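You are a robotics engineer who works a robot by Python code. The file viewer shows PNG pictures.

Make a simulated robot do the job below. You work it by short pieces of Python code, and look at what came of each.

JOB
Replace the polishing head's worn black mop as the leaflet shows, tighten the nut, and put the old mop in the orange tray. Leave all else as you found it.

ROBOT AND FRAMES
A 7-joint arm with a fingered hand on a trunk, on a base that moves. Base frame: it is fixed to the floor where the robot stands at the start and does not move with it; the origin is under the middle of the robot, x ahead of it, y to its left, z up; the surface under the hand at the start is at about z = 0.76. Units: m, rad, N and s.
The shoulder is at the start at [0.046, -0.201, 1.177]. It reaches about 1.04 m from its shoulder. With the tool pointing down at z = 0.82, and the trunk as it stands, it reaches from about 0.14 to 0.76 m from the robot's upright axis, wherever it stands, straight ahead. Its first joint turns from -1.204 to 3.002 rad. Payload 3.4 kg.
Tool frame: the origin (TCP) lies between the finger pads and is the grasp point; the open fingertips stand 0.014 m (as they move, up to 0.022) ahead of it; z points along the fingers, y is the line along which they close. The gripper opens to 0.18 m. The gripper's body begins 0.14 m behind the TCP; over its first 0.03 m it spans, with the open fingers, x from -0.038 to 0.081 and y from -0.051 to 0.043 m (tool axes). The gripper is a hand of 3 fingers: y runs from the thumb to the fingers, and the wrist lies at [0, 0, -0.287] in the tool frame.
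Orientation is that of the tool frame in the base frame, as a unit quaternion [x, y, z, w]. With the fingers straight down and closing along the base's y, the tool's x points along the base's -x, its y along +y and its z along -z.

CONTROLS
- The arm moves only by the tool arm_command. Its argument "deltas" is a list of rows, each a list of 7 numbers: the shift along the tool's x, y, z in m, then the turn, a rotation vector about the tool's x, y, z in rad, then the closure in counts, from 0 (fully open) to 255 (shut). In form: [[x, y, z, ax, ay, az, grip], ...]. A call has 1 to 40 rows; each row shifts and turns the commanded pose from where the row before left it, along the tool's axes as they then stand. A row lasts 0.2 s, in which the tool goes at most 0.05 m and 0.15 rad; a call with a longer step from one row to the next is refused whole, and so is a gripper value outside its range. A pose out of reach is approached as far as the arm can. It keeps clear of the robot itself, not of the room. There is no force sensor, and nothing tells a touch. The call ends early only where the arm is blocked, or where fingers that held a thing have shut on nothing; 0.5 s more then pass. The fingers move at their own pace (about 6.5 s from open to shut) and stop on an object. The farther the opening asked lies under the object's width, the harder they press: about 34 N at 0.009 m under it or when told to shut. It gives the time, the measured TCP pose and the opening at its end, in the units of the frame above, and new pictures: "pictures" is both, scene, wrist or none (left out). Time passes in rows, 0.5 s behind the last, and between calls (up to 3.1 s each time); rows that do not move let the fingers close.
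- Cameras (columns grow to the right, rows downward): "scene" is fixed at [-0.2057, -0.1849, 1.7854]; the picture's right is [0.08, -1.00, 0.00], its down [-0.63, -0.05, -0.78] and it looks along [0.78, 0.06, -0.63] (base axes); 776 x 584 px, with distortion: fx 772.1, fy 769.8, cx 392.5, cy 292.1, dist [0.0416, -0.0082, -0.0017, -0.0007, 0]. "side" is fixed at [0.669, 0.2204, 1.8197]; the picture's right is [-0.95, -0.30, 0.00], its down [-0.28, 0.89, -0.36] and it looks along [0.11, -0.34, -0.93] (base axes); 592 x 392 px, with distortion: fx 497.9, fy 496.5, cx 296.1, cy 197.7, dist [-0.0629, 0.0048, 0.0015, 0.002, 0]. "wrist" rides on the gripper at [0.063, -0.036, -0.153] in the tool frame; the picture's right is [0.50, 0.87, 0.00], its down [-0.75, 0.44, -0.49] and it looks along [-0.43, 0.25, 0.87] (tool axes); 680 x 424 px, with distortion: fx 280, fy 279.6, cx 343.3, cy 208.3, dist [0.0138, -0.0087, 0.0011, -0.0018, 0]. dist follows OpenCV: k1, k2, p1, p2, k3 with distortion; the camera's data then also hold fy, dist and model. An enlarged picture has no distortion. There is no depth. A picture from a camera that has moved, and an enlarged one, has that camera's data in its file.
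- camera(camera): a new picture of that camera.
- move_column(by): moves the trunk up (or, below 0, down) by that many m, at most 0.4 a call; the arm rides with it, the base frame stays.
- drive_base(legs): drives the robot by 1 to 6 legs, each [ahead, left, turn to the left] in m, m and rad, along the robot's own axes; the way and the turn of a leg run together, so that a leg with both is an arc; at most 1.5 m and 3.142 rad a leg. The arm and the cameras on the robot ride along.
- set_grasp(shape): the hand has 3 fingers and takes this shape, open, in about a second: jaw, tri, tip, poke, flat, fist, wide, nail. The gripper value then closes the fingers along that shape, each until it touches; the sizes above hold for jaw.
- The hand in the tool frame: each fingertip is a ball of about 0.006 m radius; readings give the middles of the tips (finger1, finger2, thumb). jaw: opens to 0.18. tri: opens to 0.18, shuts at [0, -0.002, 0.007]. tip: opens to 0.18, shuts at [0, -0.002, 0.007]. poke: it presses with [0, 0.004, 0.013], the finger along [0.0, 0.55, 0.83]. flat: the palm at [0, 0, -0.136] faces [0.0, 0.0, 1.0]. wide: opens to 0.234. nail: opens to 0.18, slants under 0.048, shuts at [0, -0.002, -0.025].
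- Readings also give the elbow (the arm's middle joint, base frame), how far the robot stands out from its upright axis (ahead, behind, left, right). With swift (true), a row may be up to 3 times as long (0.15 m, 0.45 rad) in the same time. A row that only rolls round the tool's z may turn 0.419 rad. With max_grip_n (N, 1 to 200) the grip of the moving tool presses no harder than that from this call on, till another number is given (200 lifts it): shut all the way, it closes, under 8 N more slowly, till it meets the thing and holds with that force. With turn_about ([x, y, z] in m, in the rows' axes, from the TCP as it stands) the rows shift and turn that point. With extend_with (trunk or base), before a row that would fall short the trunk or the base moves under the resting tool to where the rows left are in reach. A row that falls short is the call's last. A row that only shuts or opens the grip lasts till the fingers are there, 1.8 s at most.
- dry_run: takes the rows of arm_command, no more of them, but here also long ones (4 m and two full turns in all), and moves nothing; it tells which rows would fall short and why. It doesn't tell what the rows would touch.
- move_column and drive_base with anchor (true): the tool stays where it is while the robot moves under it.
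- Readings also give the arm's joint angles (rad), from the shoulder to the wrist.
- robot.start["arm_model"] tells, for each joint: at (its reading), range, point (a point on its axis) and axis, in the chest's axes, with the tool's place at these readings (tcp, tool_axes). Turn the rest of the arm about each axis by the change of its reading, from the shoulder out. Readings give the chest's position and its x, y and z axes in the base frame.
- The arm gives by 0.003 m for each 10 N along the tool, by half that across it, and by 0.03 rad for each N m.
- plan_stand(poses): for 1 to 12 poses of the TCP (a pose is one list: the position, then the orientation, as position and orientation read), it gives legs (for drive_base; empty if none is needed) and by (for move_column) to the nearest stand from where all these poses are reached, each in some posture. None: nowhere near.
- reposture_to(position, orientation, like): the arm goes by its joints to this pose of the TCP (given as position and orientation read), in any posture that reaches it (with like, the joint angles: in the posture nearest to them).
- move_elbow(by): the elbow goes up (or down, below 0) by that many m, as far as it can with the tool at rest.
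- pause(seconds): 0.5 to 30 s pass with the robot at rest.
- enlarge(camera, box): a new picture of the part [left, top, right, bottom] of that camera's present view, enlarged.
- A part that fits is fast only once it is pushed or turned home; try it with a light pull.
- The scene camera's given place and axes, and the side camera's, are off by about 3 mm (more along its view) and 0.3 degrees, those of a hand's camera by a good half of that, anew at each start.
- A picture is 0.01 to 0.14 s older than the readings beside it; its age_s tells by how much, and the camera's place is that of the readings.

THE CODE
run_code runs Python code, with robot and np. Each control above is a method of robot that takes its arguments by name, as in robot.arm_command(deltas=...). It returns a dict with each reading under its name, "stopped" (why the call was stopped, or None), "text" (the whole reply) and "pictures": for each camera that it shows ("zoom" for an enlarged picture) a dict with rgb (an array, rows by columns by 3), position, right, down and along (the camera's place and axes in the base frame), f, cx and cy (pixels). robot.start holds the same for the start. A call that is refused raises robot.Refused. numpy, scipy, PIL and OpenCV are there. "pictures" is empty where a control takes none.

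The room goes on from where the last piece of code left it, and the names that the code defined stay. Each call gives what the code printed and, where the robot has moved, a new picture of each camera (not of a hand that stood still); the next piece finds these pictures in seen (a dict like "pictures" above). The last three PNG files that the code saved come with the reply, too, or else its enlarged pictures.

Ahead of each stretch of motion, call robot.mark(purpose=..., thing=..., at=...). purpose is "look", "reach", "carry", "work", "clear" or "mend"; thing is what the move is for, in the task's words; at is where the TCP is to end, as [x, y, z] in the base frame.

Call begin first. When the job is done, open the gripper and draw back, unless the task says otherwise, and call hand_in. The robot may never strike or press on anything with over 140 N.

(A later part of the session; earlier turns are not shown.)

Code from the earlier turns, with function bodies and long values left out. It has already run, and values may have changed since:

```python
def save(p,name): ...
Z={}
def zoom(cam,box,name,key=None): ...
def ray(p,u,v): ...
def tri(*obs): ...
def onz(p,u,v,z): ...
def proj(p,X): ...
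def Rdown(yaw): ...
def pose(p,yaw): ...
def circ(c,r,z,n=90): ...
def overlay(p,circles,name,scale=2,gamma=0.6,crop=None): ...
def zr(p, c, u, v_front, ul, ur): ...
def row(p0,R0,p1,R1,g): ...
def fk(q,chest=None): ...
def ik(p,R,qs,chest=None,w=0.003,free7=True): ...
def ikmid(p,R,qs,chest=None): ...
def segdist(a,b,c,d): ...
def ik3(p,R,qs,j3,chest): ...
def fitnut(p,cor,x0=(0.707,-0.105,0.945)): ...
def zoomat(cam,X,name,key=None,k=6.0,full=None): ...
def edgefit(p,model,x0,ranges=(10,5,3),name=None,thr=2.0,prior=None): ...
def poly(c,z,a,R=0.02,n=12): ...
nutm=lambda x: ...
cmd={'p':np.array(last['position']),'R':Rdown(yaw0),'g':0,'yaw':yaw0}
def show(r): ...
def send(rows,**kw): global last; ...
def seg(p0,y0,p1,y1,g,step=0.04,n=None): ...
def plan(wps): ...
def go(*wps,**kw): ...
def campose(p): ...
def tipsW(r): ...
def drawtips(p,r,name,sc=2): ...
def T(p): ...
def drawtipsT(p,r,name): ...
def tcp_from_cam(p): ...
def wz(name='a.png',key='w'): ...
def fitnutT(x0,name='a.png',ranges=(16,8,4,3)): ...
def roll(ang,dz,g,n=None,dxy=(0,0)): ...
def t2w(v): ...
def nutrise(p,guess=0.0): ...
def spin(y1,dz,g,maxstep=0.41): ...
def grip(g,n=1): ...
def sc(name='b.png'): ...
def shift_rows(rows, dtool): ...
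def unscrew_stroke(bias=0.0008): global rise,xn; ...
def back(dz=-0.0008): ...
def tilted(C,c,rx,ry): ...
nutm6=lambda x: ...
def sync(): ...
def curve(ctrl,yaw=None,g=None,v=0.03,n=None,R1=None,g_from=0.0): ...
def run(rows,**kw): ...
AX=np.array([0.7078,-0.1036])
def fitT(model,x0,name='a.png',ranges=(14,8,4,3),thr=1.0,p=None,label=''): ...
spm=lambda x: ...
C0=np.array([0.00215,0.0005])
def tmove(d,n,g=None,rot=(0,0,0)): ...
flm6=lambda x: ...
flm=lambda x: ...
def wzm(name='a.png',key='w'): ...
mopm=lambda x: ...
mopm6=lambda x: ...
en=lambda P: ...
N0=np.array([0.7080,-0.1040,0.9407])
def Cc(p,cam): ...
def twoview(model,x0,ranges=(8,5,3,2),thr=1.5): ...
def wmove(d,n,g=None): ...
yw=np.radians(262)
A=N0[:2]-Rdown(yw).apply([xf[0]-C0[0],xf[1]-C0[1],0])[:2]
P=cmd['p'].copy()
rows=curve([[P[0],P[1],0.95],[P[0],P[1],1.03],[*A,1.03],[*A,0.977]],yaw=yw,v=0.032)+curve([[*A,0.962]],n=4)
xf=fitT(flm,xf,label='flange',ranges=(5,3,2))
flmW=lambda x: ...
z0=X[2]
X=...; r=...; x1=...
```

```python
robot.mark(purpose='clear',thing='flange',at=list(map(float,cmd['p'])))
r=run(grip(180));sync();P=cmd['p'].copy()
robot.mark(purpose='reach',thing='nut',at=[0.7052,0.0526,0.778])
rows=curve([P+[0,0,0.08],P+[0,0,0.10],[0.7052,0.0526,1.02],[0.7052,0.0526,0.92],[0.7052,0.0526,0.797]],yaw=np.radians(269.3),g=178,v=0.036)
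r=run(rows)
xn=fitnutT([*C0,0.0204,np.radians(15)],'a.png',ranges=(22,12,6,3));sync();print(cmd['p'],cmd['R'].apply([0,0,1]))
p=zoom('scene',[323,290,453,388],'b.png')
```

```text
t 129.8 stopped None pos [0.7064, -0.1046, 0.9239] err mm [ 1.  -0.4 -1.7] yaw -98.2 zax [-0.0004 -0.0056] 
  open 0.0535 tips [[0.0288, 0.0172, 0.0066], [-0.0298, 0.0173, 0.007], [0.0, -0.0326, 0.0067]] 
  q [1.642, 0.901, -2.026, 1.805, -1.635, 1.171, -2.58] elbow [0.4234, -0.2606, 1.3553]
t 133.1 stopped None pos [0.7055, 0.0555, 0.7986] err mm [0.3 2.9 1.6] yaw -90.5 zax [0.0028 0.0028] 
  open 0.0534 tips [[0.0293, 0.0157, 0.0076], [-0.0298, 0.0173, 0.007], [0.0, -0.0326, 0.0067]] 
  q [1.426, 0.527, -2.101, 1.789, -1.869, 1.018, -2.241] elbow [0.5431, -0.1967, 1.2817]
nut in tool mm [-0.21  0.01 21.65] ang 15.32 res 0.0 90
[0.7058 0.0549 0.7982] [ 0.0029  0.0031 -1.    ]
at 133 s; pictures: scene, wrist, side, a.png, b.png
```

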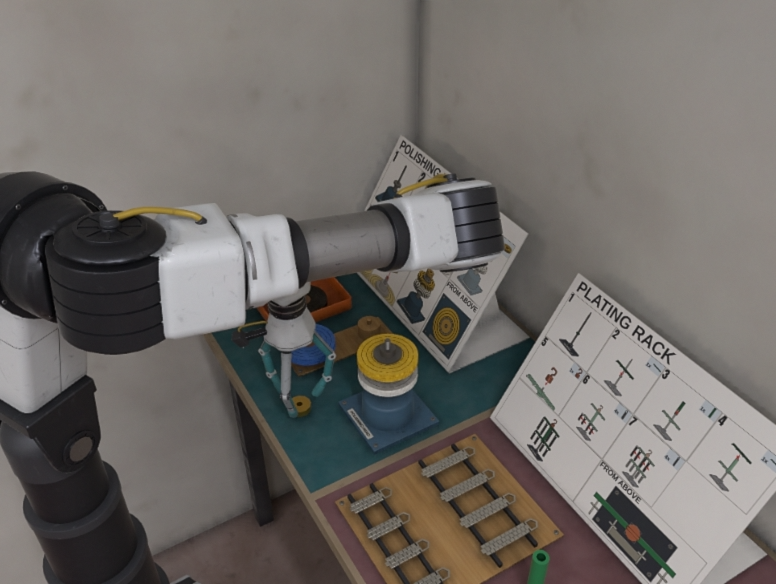

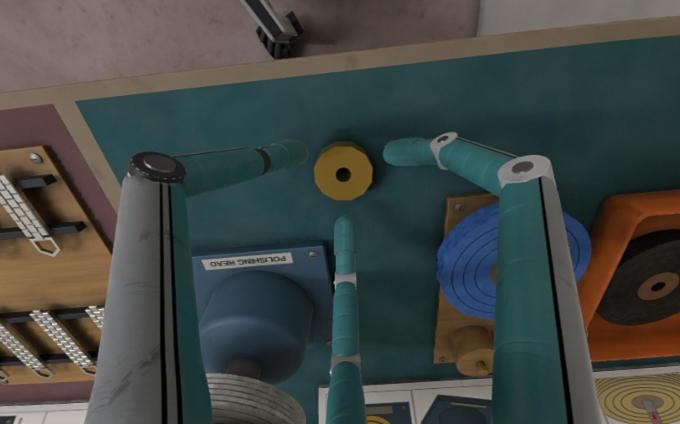

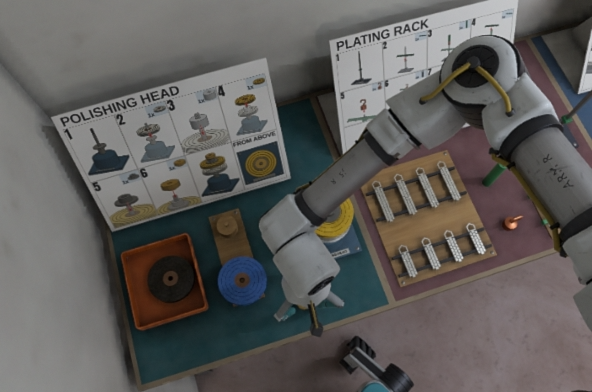

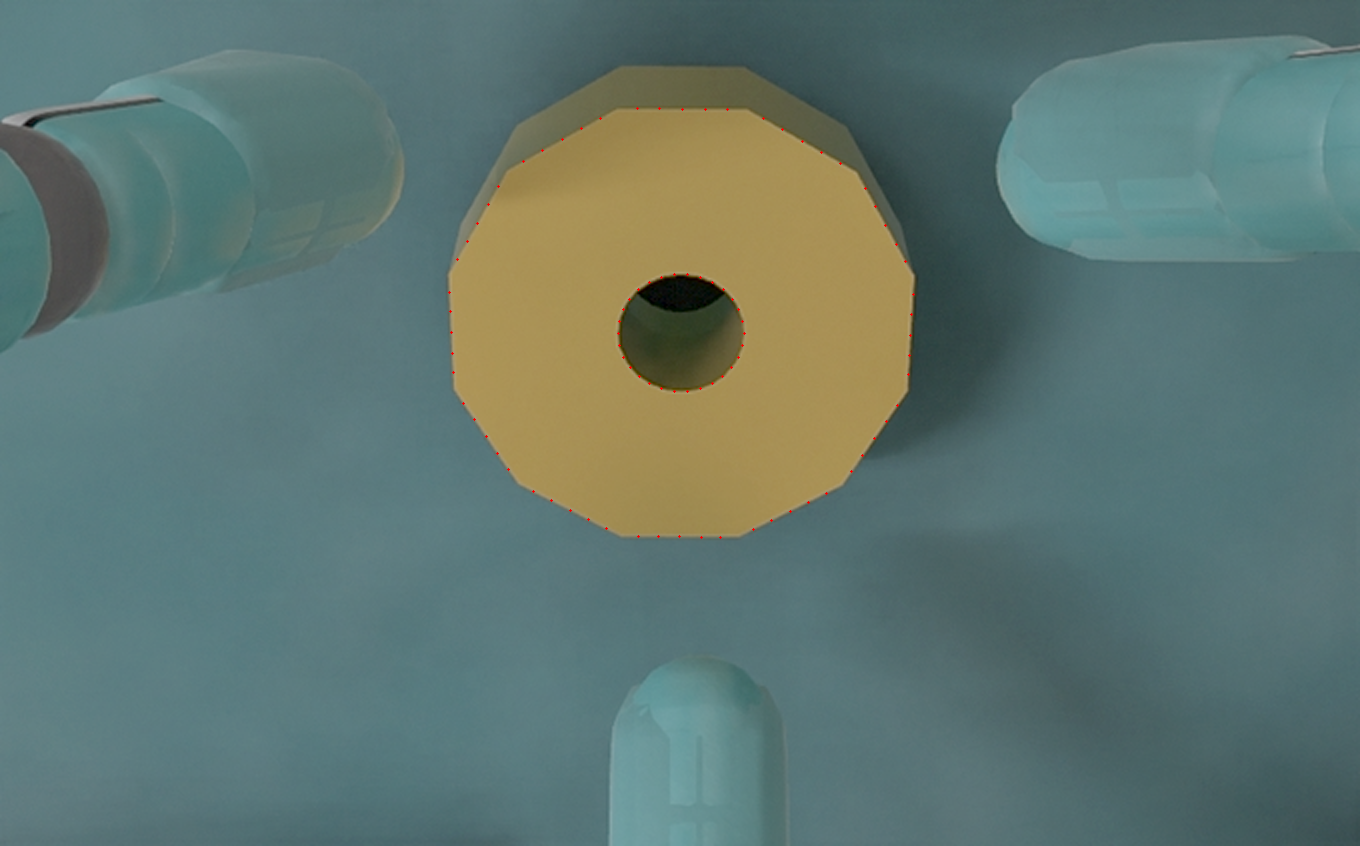

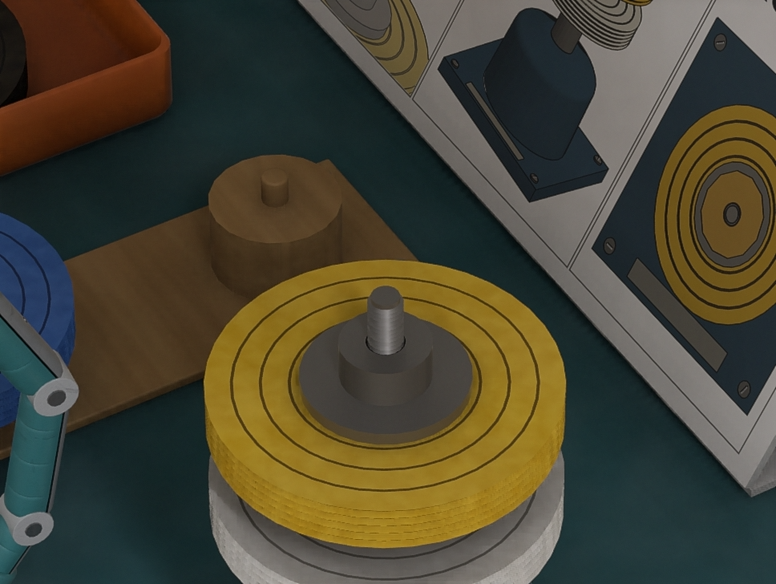

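```python
r=run(tmove([-0.0023,-0.0006,0.0199],4)+grip(225,2),max_grip_n=20)
xn=fitnutT([*C0,0.002,xn[3]],'a.png');n6=edgefit(T(Z['w']),nutm6,[*xn,0,0],ranges=(3,2));print(n6);sync()
if not r['stopped'] and 0.03<r['opening']<0.042 and np.abs(n6[0][4:]).max()<0.025:
    robot.mark(purpose='carry',thing='nut: back onto the spindle',at=[AX[0],AX[1],0.949])
    yw=np.radians(277);A=N0[:2]-Rdown(yw).apply([xn[0]-C0[0],xn[1]-C0[1],0])[:2];P=cmd['p'].copy()
    rows=curve([[P[0],P[1],0.95],[P[0],P[1],1.03],[*A,1.03],[*A,0.977]],yaw=yw,v=0.034)+curve([[*A,0.962]],n=4)
    r=run(rows)
    xn=fitnutT(xn,'a.png',ranges=(8,4,2));n6=edgefit(T(Z['w']),nutm6,[*xn,0,0],ranges=(3,2));print(n6);sync();print(cmd['p'],cmd['R'].apply([0,0,1]))
    aw=lambda:(cmd['yaw']+np.pi-xn[3])%(np.pi/6)
    X=twoview(nutm,[*N0[:2],cmd['p'][2]-xn[2]+0.0008,aw()],ranges=(7,4,3,2))
```

```text
t 135.4 stopped None pos [0.7062, 0.0497, 0.7779] err mm [ 1.1 -2.9 -0.4] yaw -90.6 zax [0.0028 0.0028] 
  open 0.0361 tips [[0.0195, 0.0115, 0.0067], [-0.0208, 0.012, 0.0071], [0.0, -0.0221, 0.006]] 
  q [1.391, 0.522, -2.11, 1.749, -1.89, 0.991, -2.253] elbow [0.5418, -0.1929, 1.2704]
nut in tool mm [3.   0.96 0.73] ang 15.24 res 0.27 90
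(array([ 0.0031,  0.0009,  0.0004,  0.2716,  0.0239, -0.0073]), 0.018172242982164286, 90)
t 139.4 stopped None pos [0.7086, -0.1039, 0.9624] err mm [1.  1.  0.4] yaw -82.9 zax [-0.0012 -0.0043] 
  open 0.0357 tips [[0.0195, 0.0115, 0.0067], [-0.0188, 0.0117, 0.0067], [0.0, -0.0221, 0.006]] 
  q [1.735, 0.913, -2.035, 1.838, -1.573, 1.225, -2.848] elbow [0.4122, -0.261, 1.3779]
nut in tool mm [2.96 1.1  0.57] ang 15.63 res 0.27 88
(array([ 0.0031,  0.0011,  0.0003,  0.2629,  0.0258, -0.0082]), 0.07022094535354687, 90)
[ 0.7077 -0.1043  0.9625] [-0.0018 -0.0045 -1.    ]
  res 0.5 57 [0.412]  res 0.24 83 [0.3798]
  off axis mm [ 0.25  1.03 22.21] [0.0001, 0.0001]
at 139 s; pictures: scene, wrist, side, a.png, b.png, c.png
```

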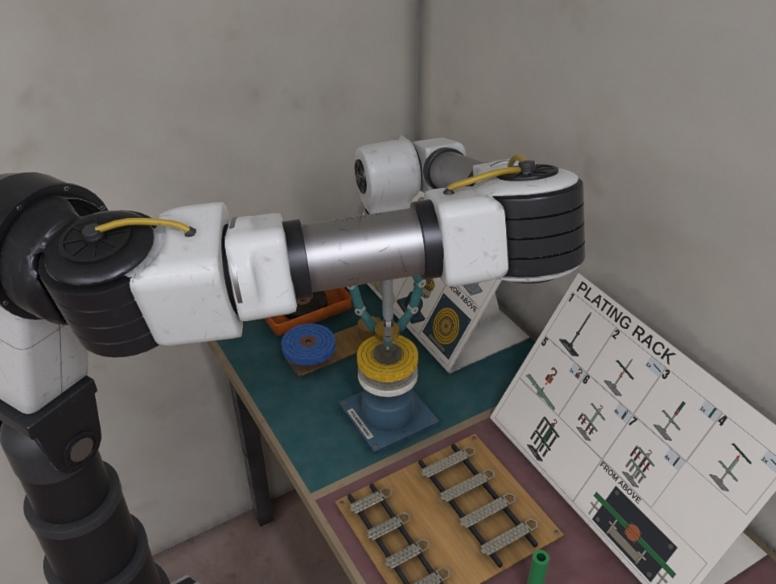

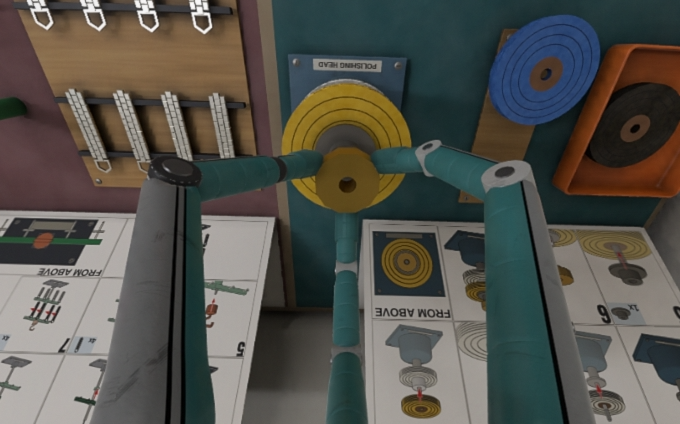

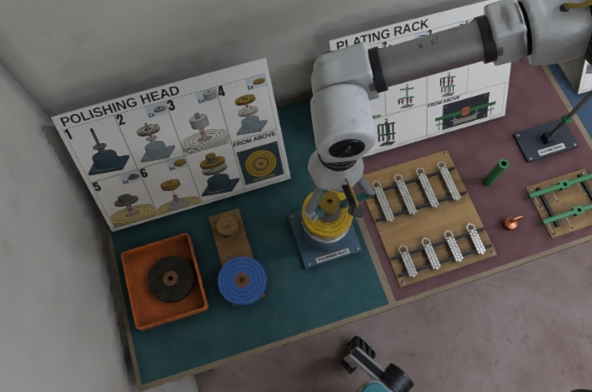

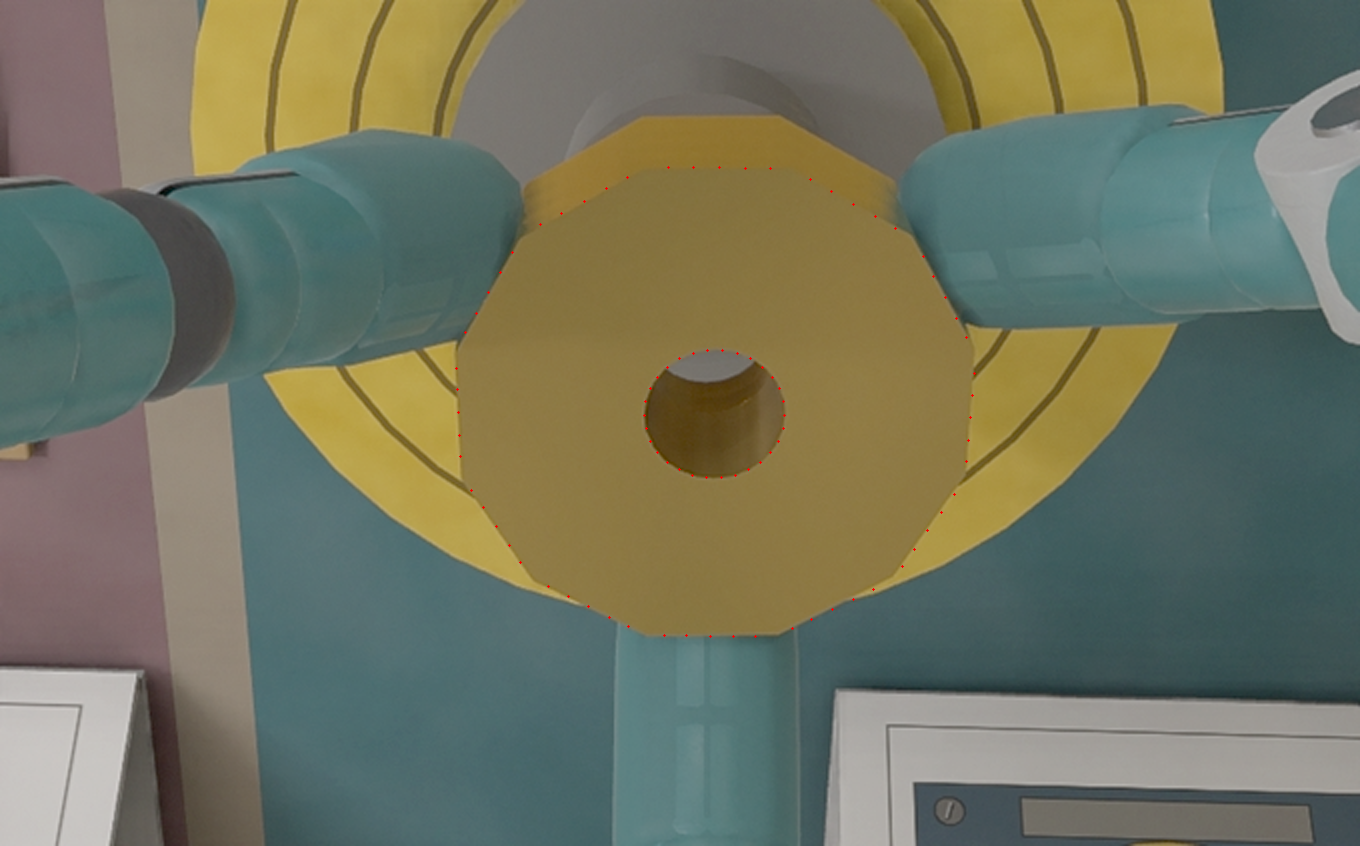

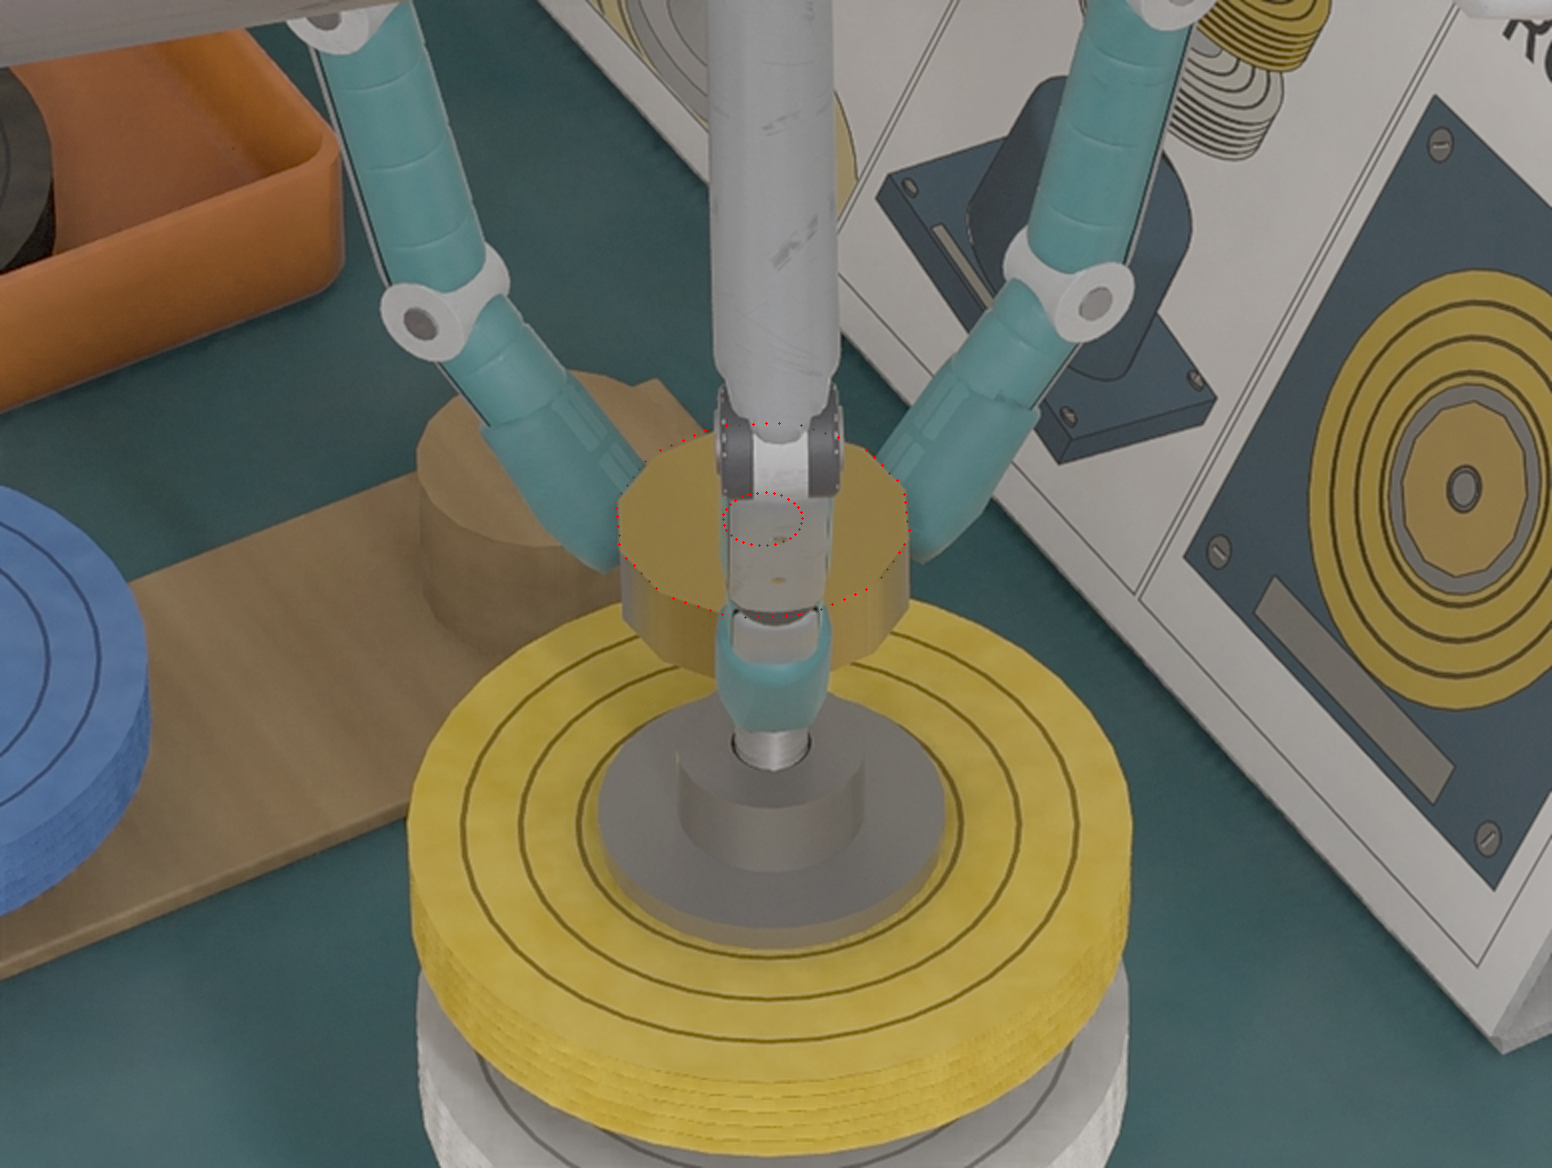

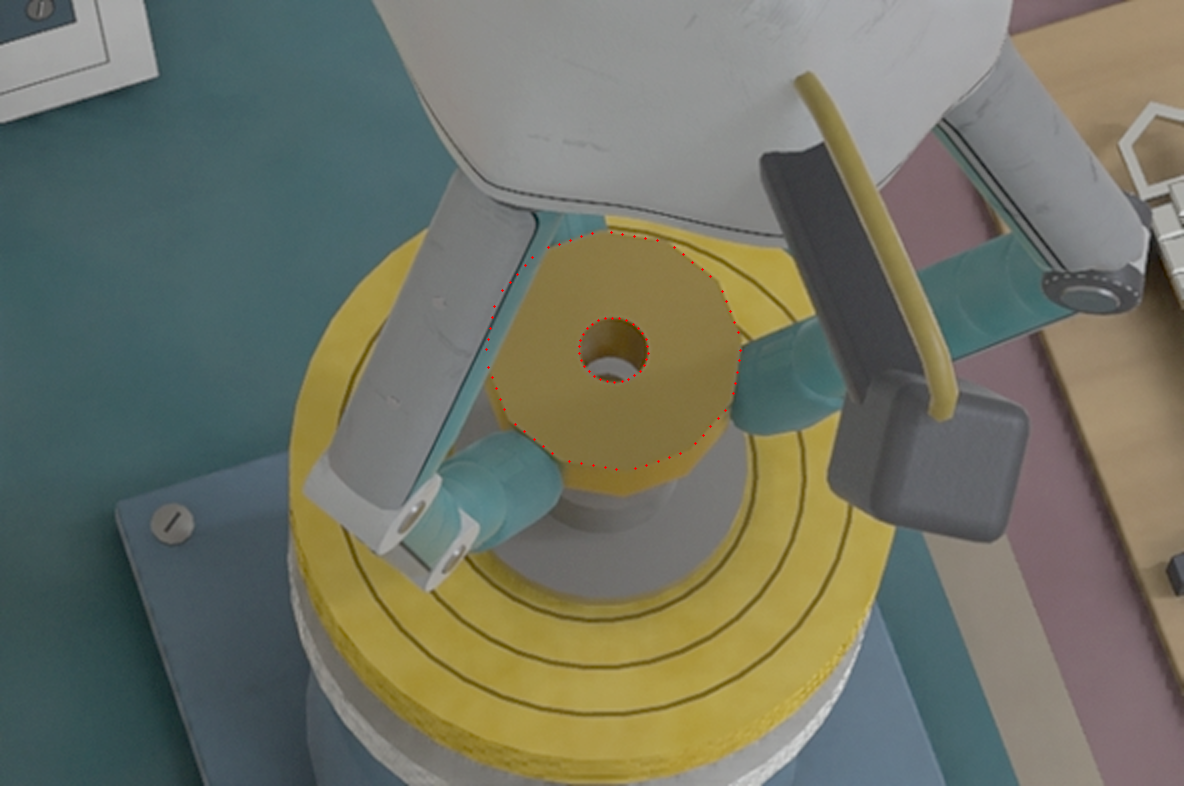

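```python
def nutaxis(n6): 
    a=np.array([n6[5]-0.003,-(n6[4]-0.0005),1.]);return a/np.linalg.norm(a)
at=nutaxis(n6[0]);vt=cmd['R'].inv().apply([0,0,-1]);rot=np.cross(at,vt);print(rot)
d=cmd['R'].inv().apply([N0[0]-X[0],N0[1]-X[1],-0.004])
r=run(tmove(d,4,rot=rot))
xn=fitnutT(xn,'a.png',ranges=(8,4,2));n6=edgefit(T(Z['w']),nutm6,[*xn,0,0],ranges=(3,2));print(n6);sync();print(cmd['p'],'nut axis',cmd['R'].apply(nutaxis(n6[0])))
X=twoview(nutm,[*N0[:2],X[2]-0.004,aw()],ranges=(7,4,3,2))
```

```text
[-0.0276  0.0154  0.0001]
t 140.5 stopped None pos [0.7071, -0.1024, 0.957] err mm [-0.3  2.9 -1.5] yaw -83.2 zax [0.0229 0.0198] 
  open 0.0357 tips [[0.0195, 0.0115, 0.0067], [-0.0188, 0.0117, 0.0067], [0.0, -0.0221, 0.006]] 
  q [1.719, 0.941, -2.032, 1.843, -1.576, 1.192, -2.869] elbow [0.4079, -0.2626, 1.3728]
nut in tool mm [2.92 1.12 0.66] ang 14.99 res 0.24 89
(array([ 0.003 ,  0.0011,  0.0004,  0.2634,  0.0249, -0.0078]), 0.04323011744475641, 89)
[ 0.7069 -0.1033  0.9572] nut axis [-0.001   0.0058 -1.    ]
  res 0.21 62 [0.3763]  res 0.22 75 [0.3589]
  off axis mm [-0.68  0.86 16.94] [0.0001, 0.0001]
at 140 s; pictures: scene, wrist, side, a.png, b.png, c.png
```

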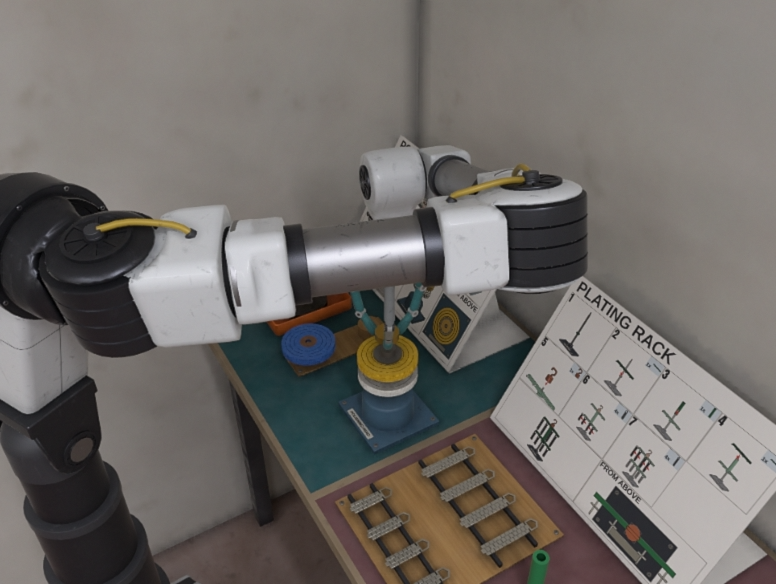

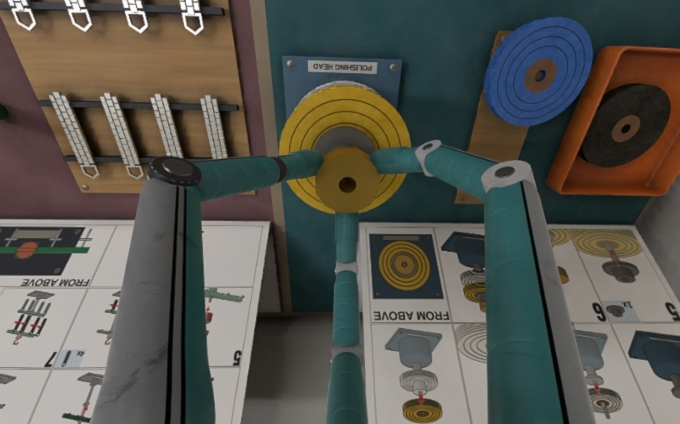

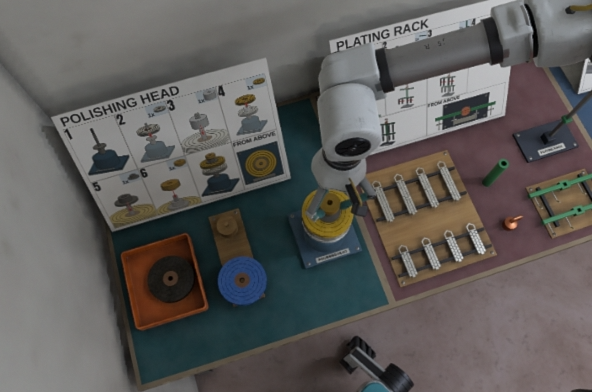

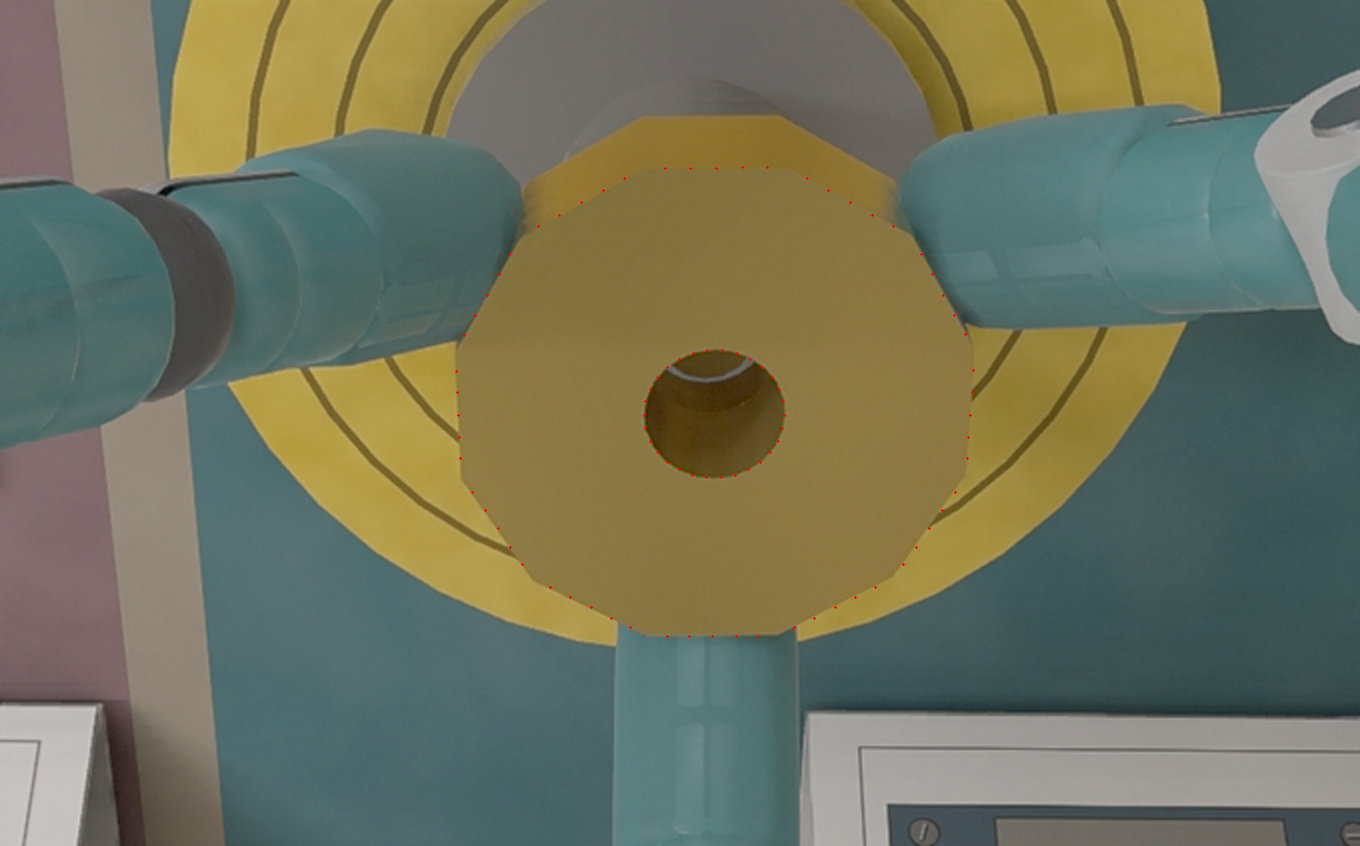

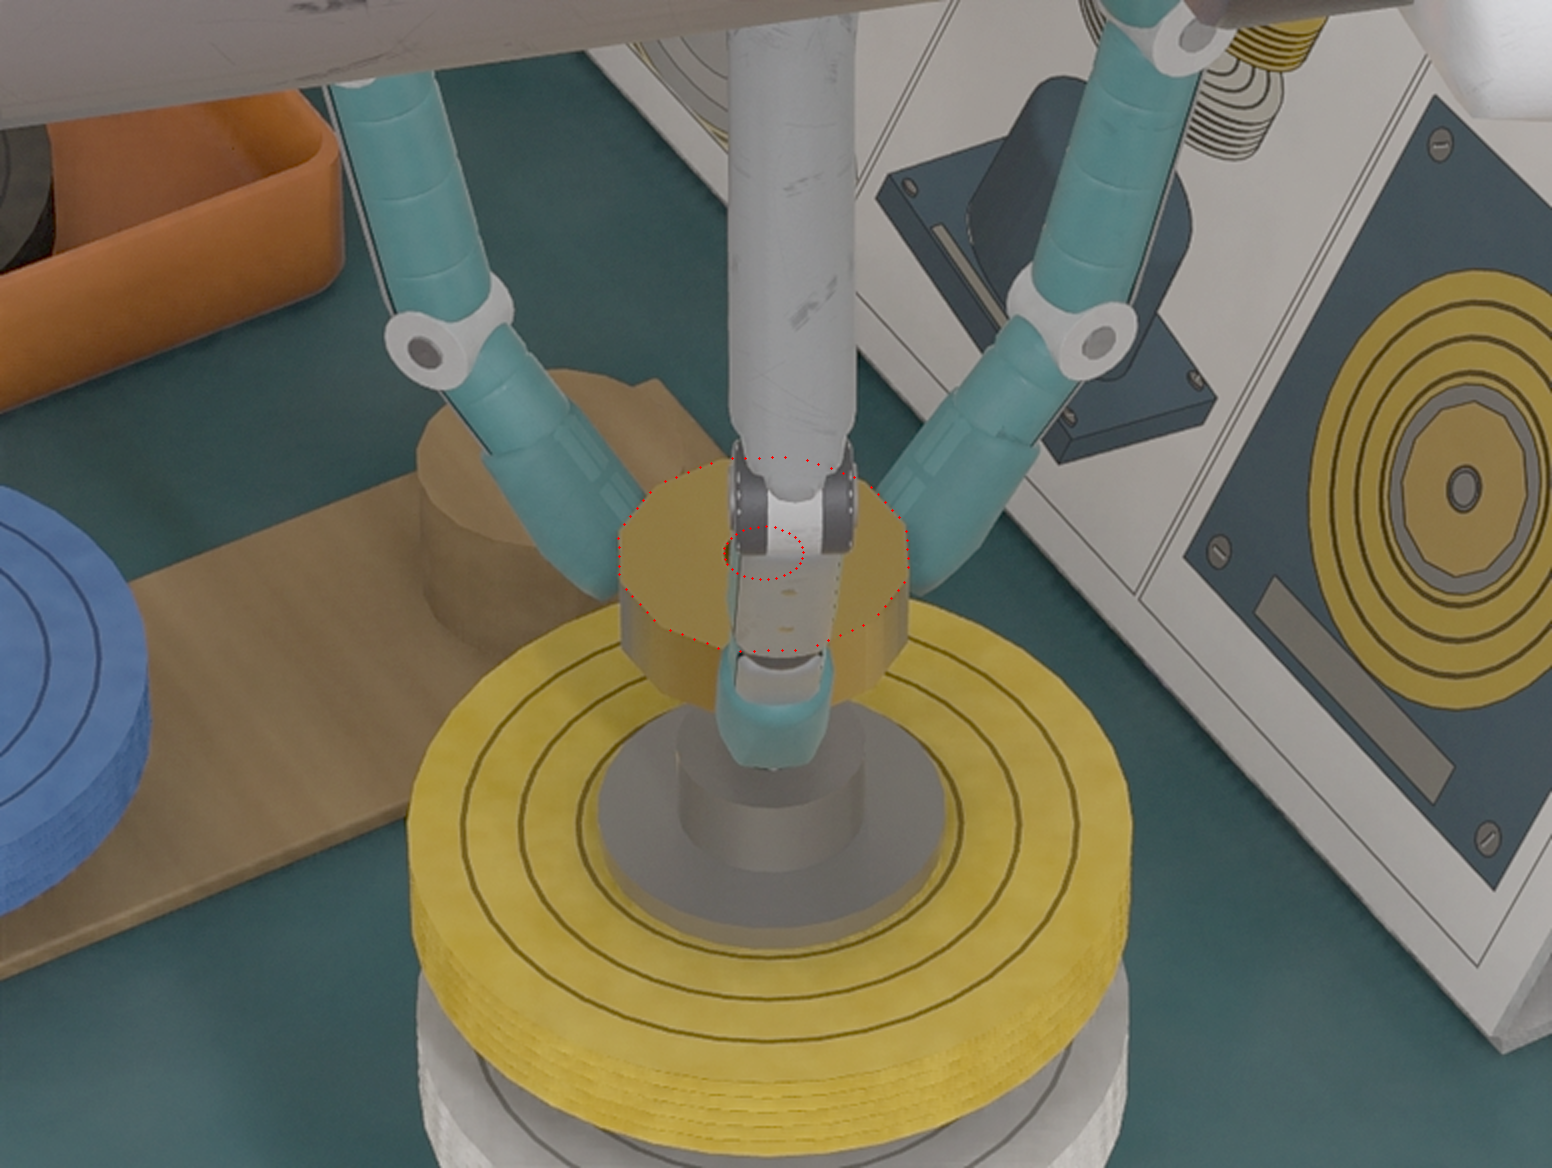

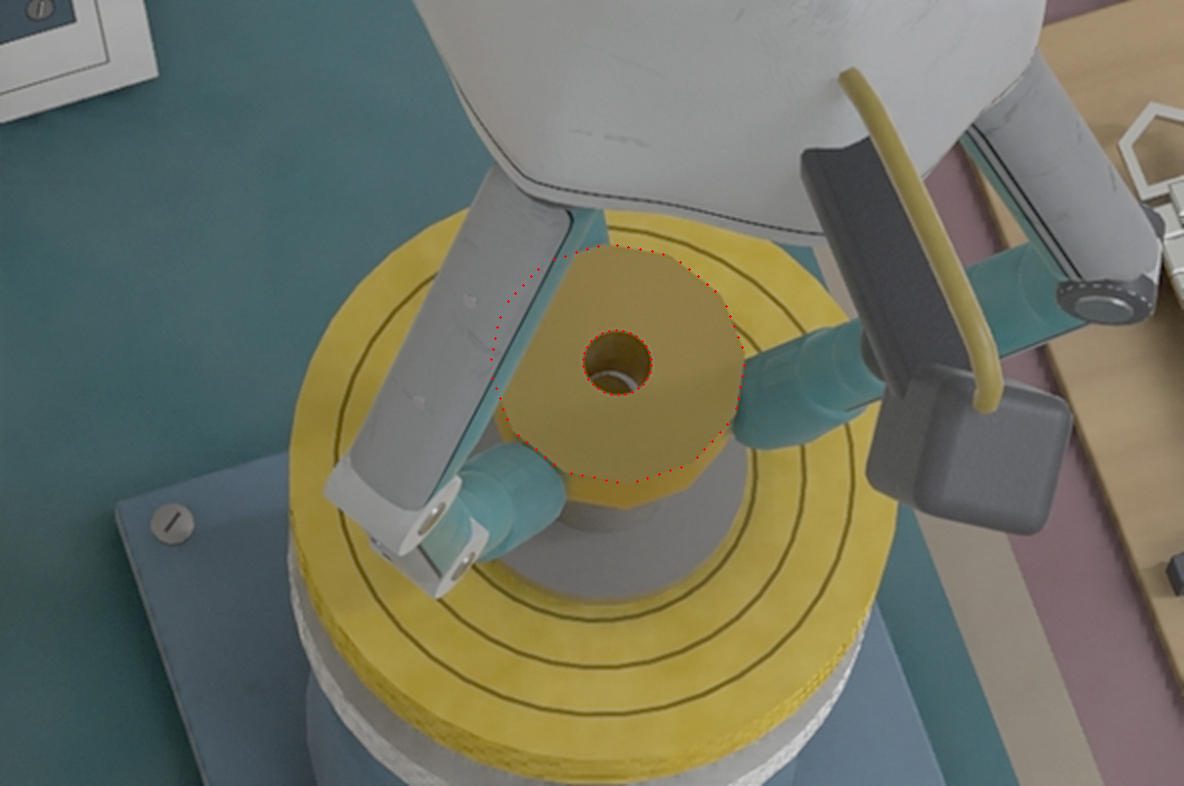

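```python
r=run(wmove([0.0007,-0.00095,0.0],2));sync()
X=twoview(nutm,[*N0[:2],X[2],aw()],ranges=(7,4,3,2))
if np.linalg.norm((X-N0)[:2])<0.0008:
    z0=X[2];d=(N0-X)*0.7;d[2]=-0.0012
    r=run(wmove(d,1)+wmove([0,0,-0.004],3));sync()
    X=twoview(nutm,[*N0[:2],X[2]-0.0045,aw()],ranges=(8,4,3,2))
xn=fitnutT(xn,'a.png',ranges=(8,4,2));n6=edgefit(T(Z['w']),nutm6,[*xn,0,0],ranges=(3,2));print(n6);print(cmd['p'],'nut axis',cmd['R'].apply(nutaxis(n6[0])))
```

```text
t 141.3 stopped None pos [0.707, -0.1053, 0.9587] err mm [-0.6 -1.   1.5] yaw -83.1 zax [0.0244 0.0185] 
  open 0.0358 tips [[0.0195, 0.0115, 0.0067], [-0.0188, 0.0117, 0.0067], [0.0, -0.0221, 0.006]] 
  q [1.717, 0.941, -2.03, 1.841, -1.576, 1.19, -2.873] elbow [0.4046, -0.2624, 1.373]
  res 0.25 64 [0.3793]  res 0.22 77 [0.3707]
  off axis mm [-0.47 -0.2  16.57] [0.0001, 0.0001]
t 142.4 stopped None pos [0.7091, -0.1047, 0.954] err mm [1.8 0.3 1.5] yaw -83.1 zax [0.0244 0.0185] 
  open 0.0358 tips [[0.0204, 0.011, 0.006], [-0.0184, 0.011, 0.007], [0.0, -0.0221, 0.006]] 
  q [1.71, 0.937, -2.032, 1.834, -1.58, 1.185, -2.873] elbow [0.4082, -0.2602, 1.3709]
  res 0.29 64 [0.3814]  res 0.2 77 [0.4005]
  off axis mm [ 0.43 -0.4  12.32] [0.0001, 0.0001]
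nut in tool mm [2.89 0.54 0.65] ang 15.06 res 0.24 88
(array([ 0.003 ,  0.0005,  0.0004,  0.2615,  0.0137, -0.0037]), 0.03495246762871269, 87)
[ 0.7089 -0.105   0.9539] nut axis [ 0.011   0.0103 -0.9999]
at 142 s; pictures: scene, wrist, side, b.png, c.png, a.png
```

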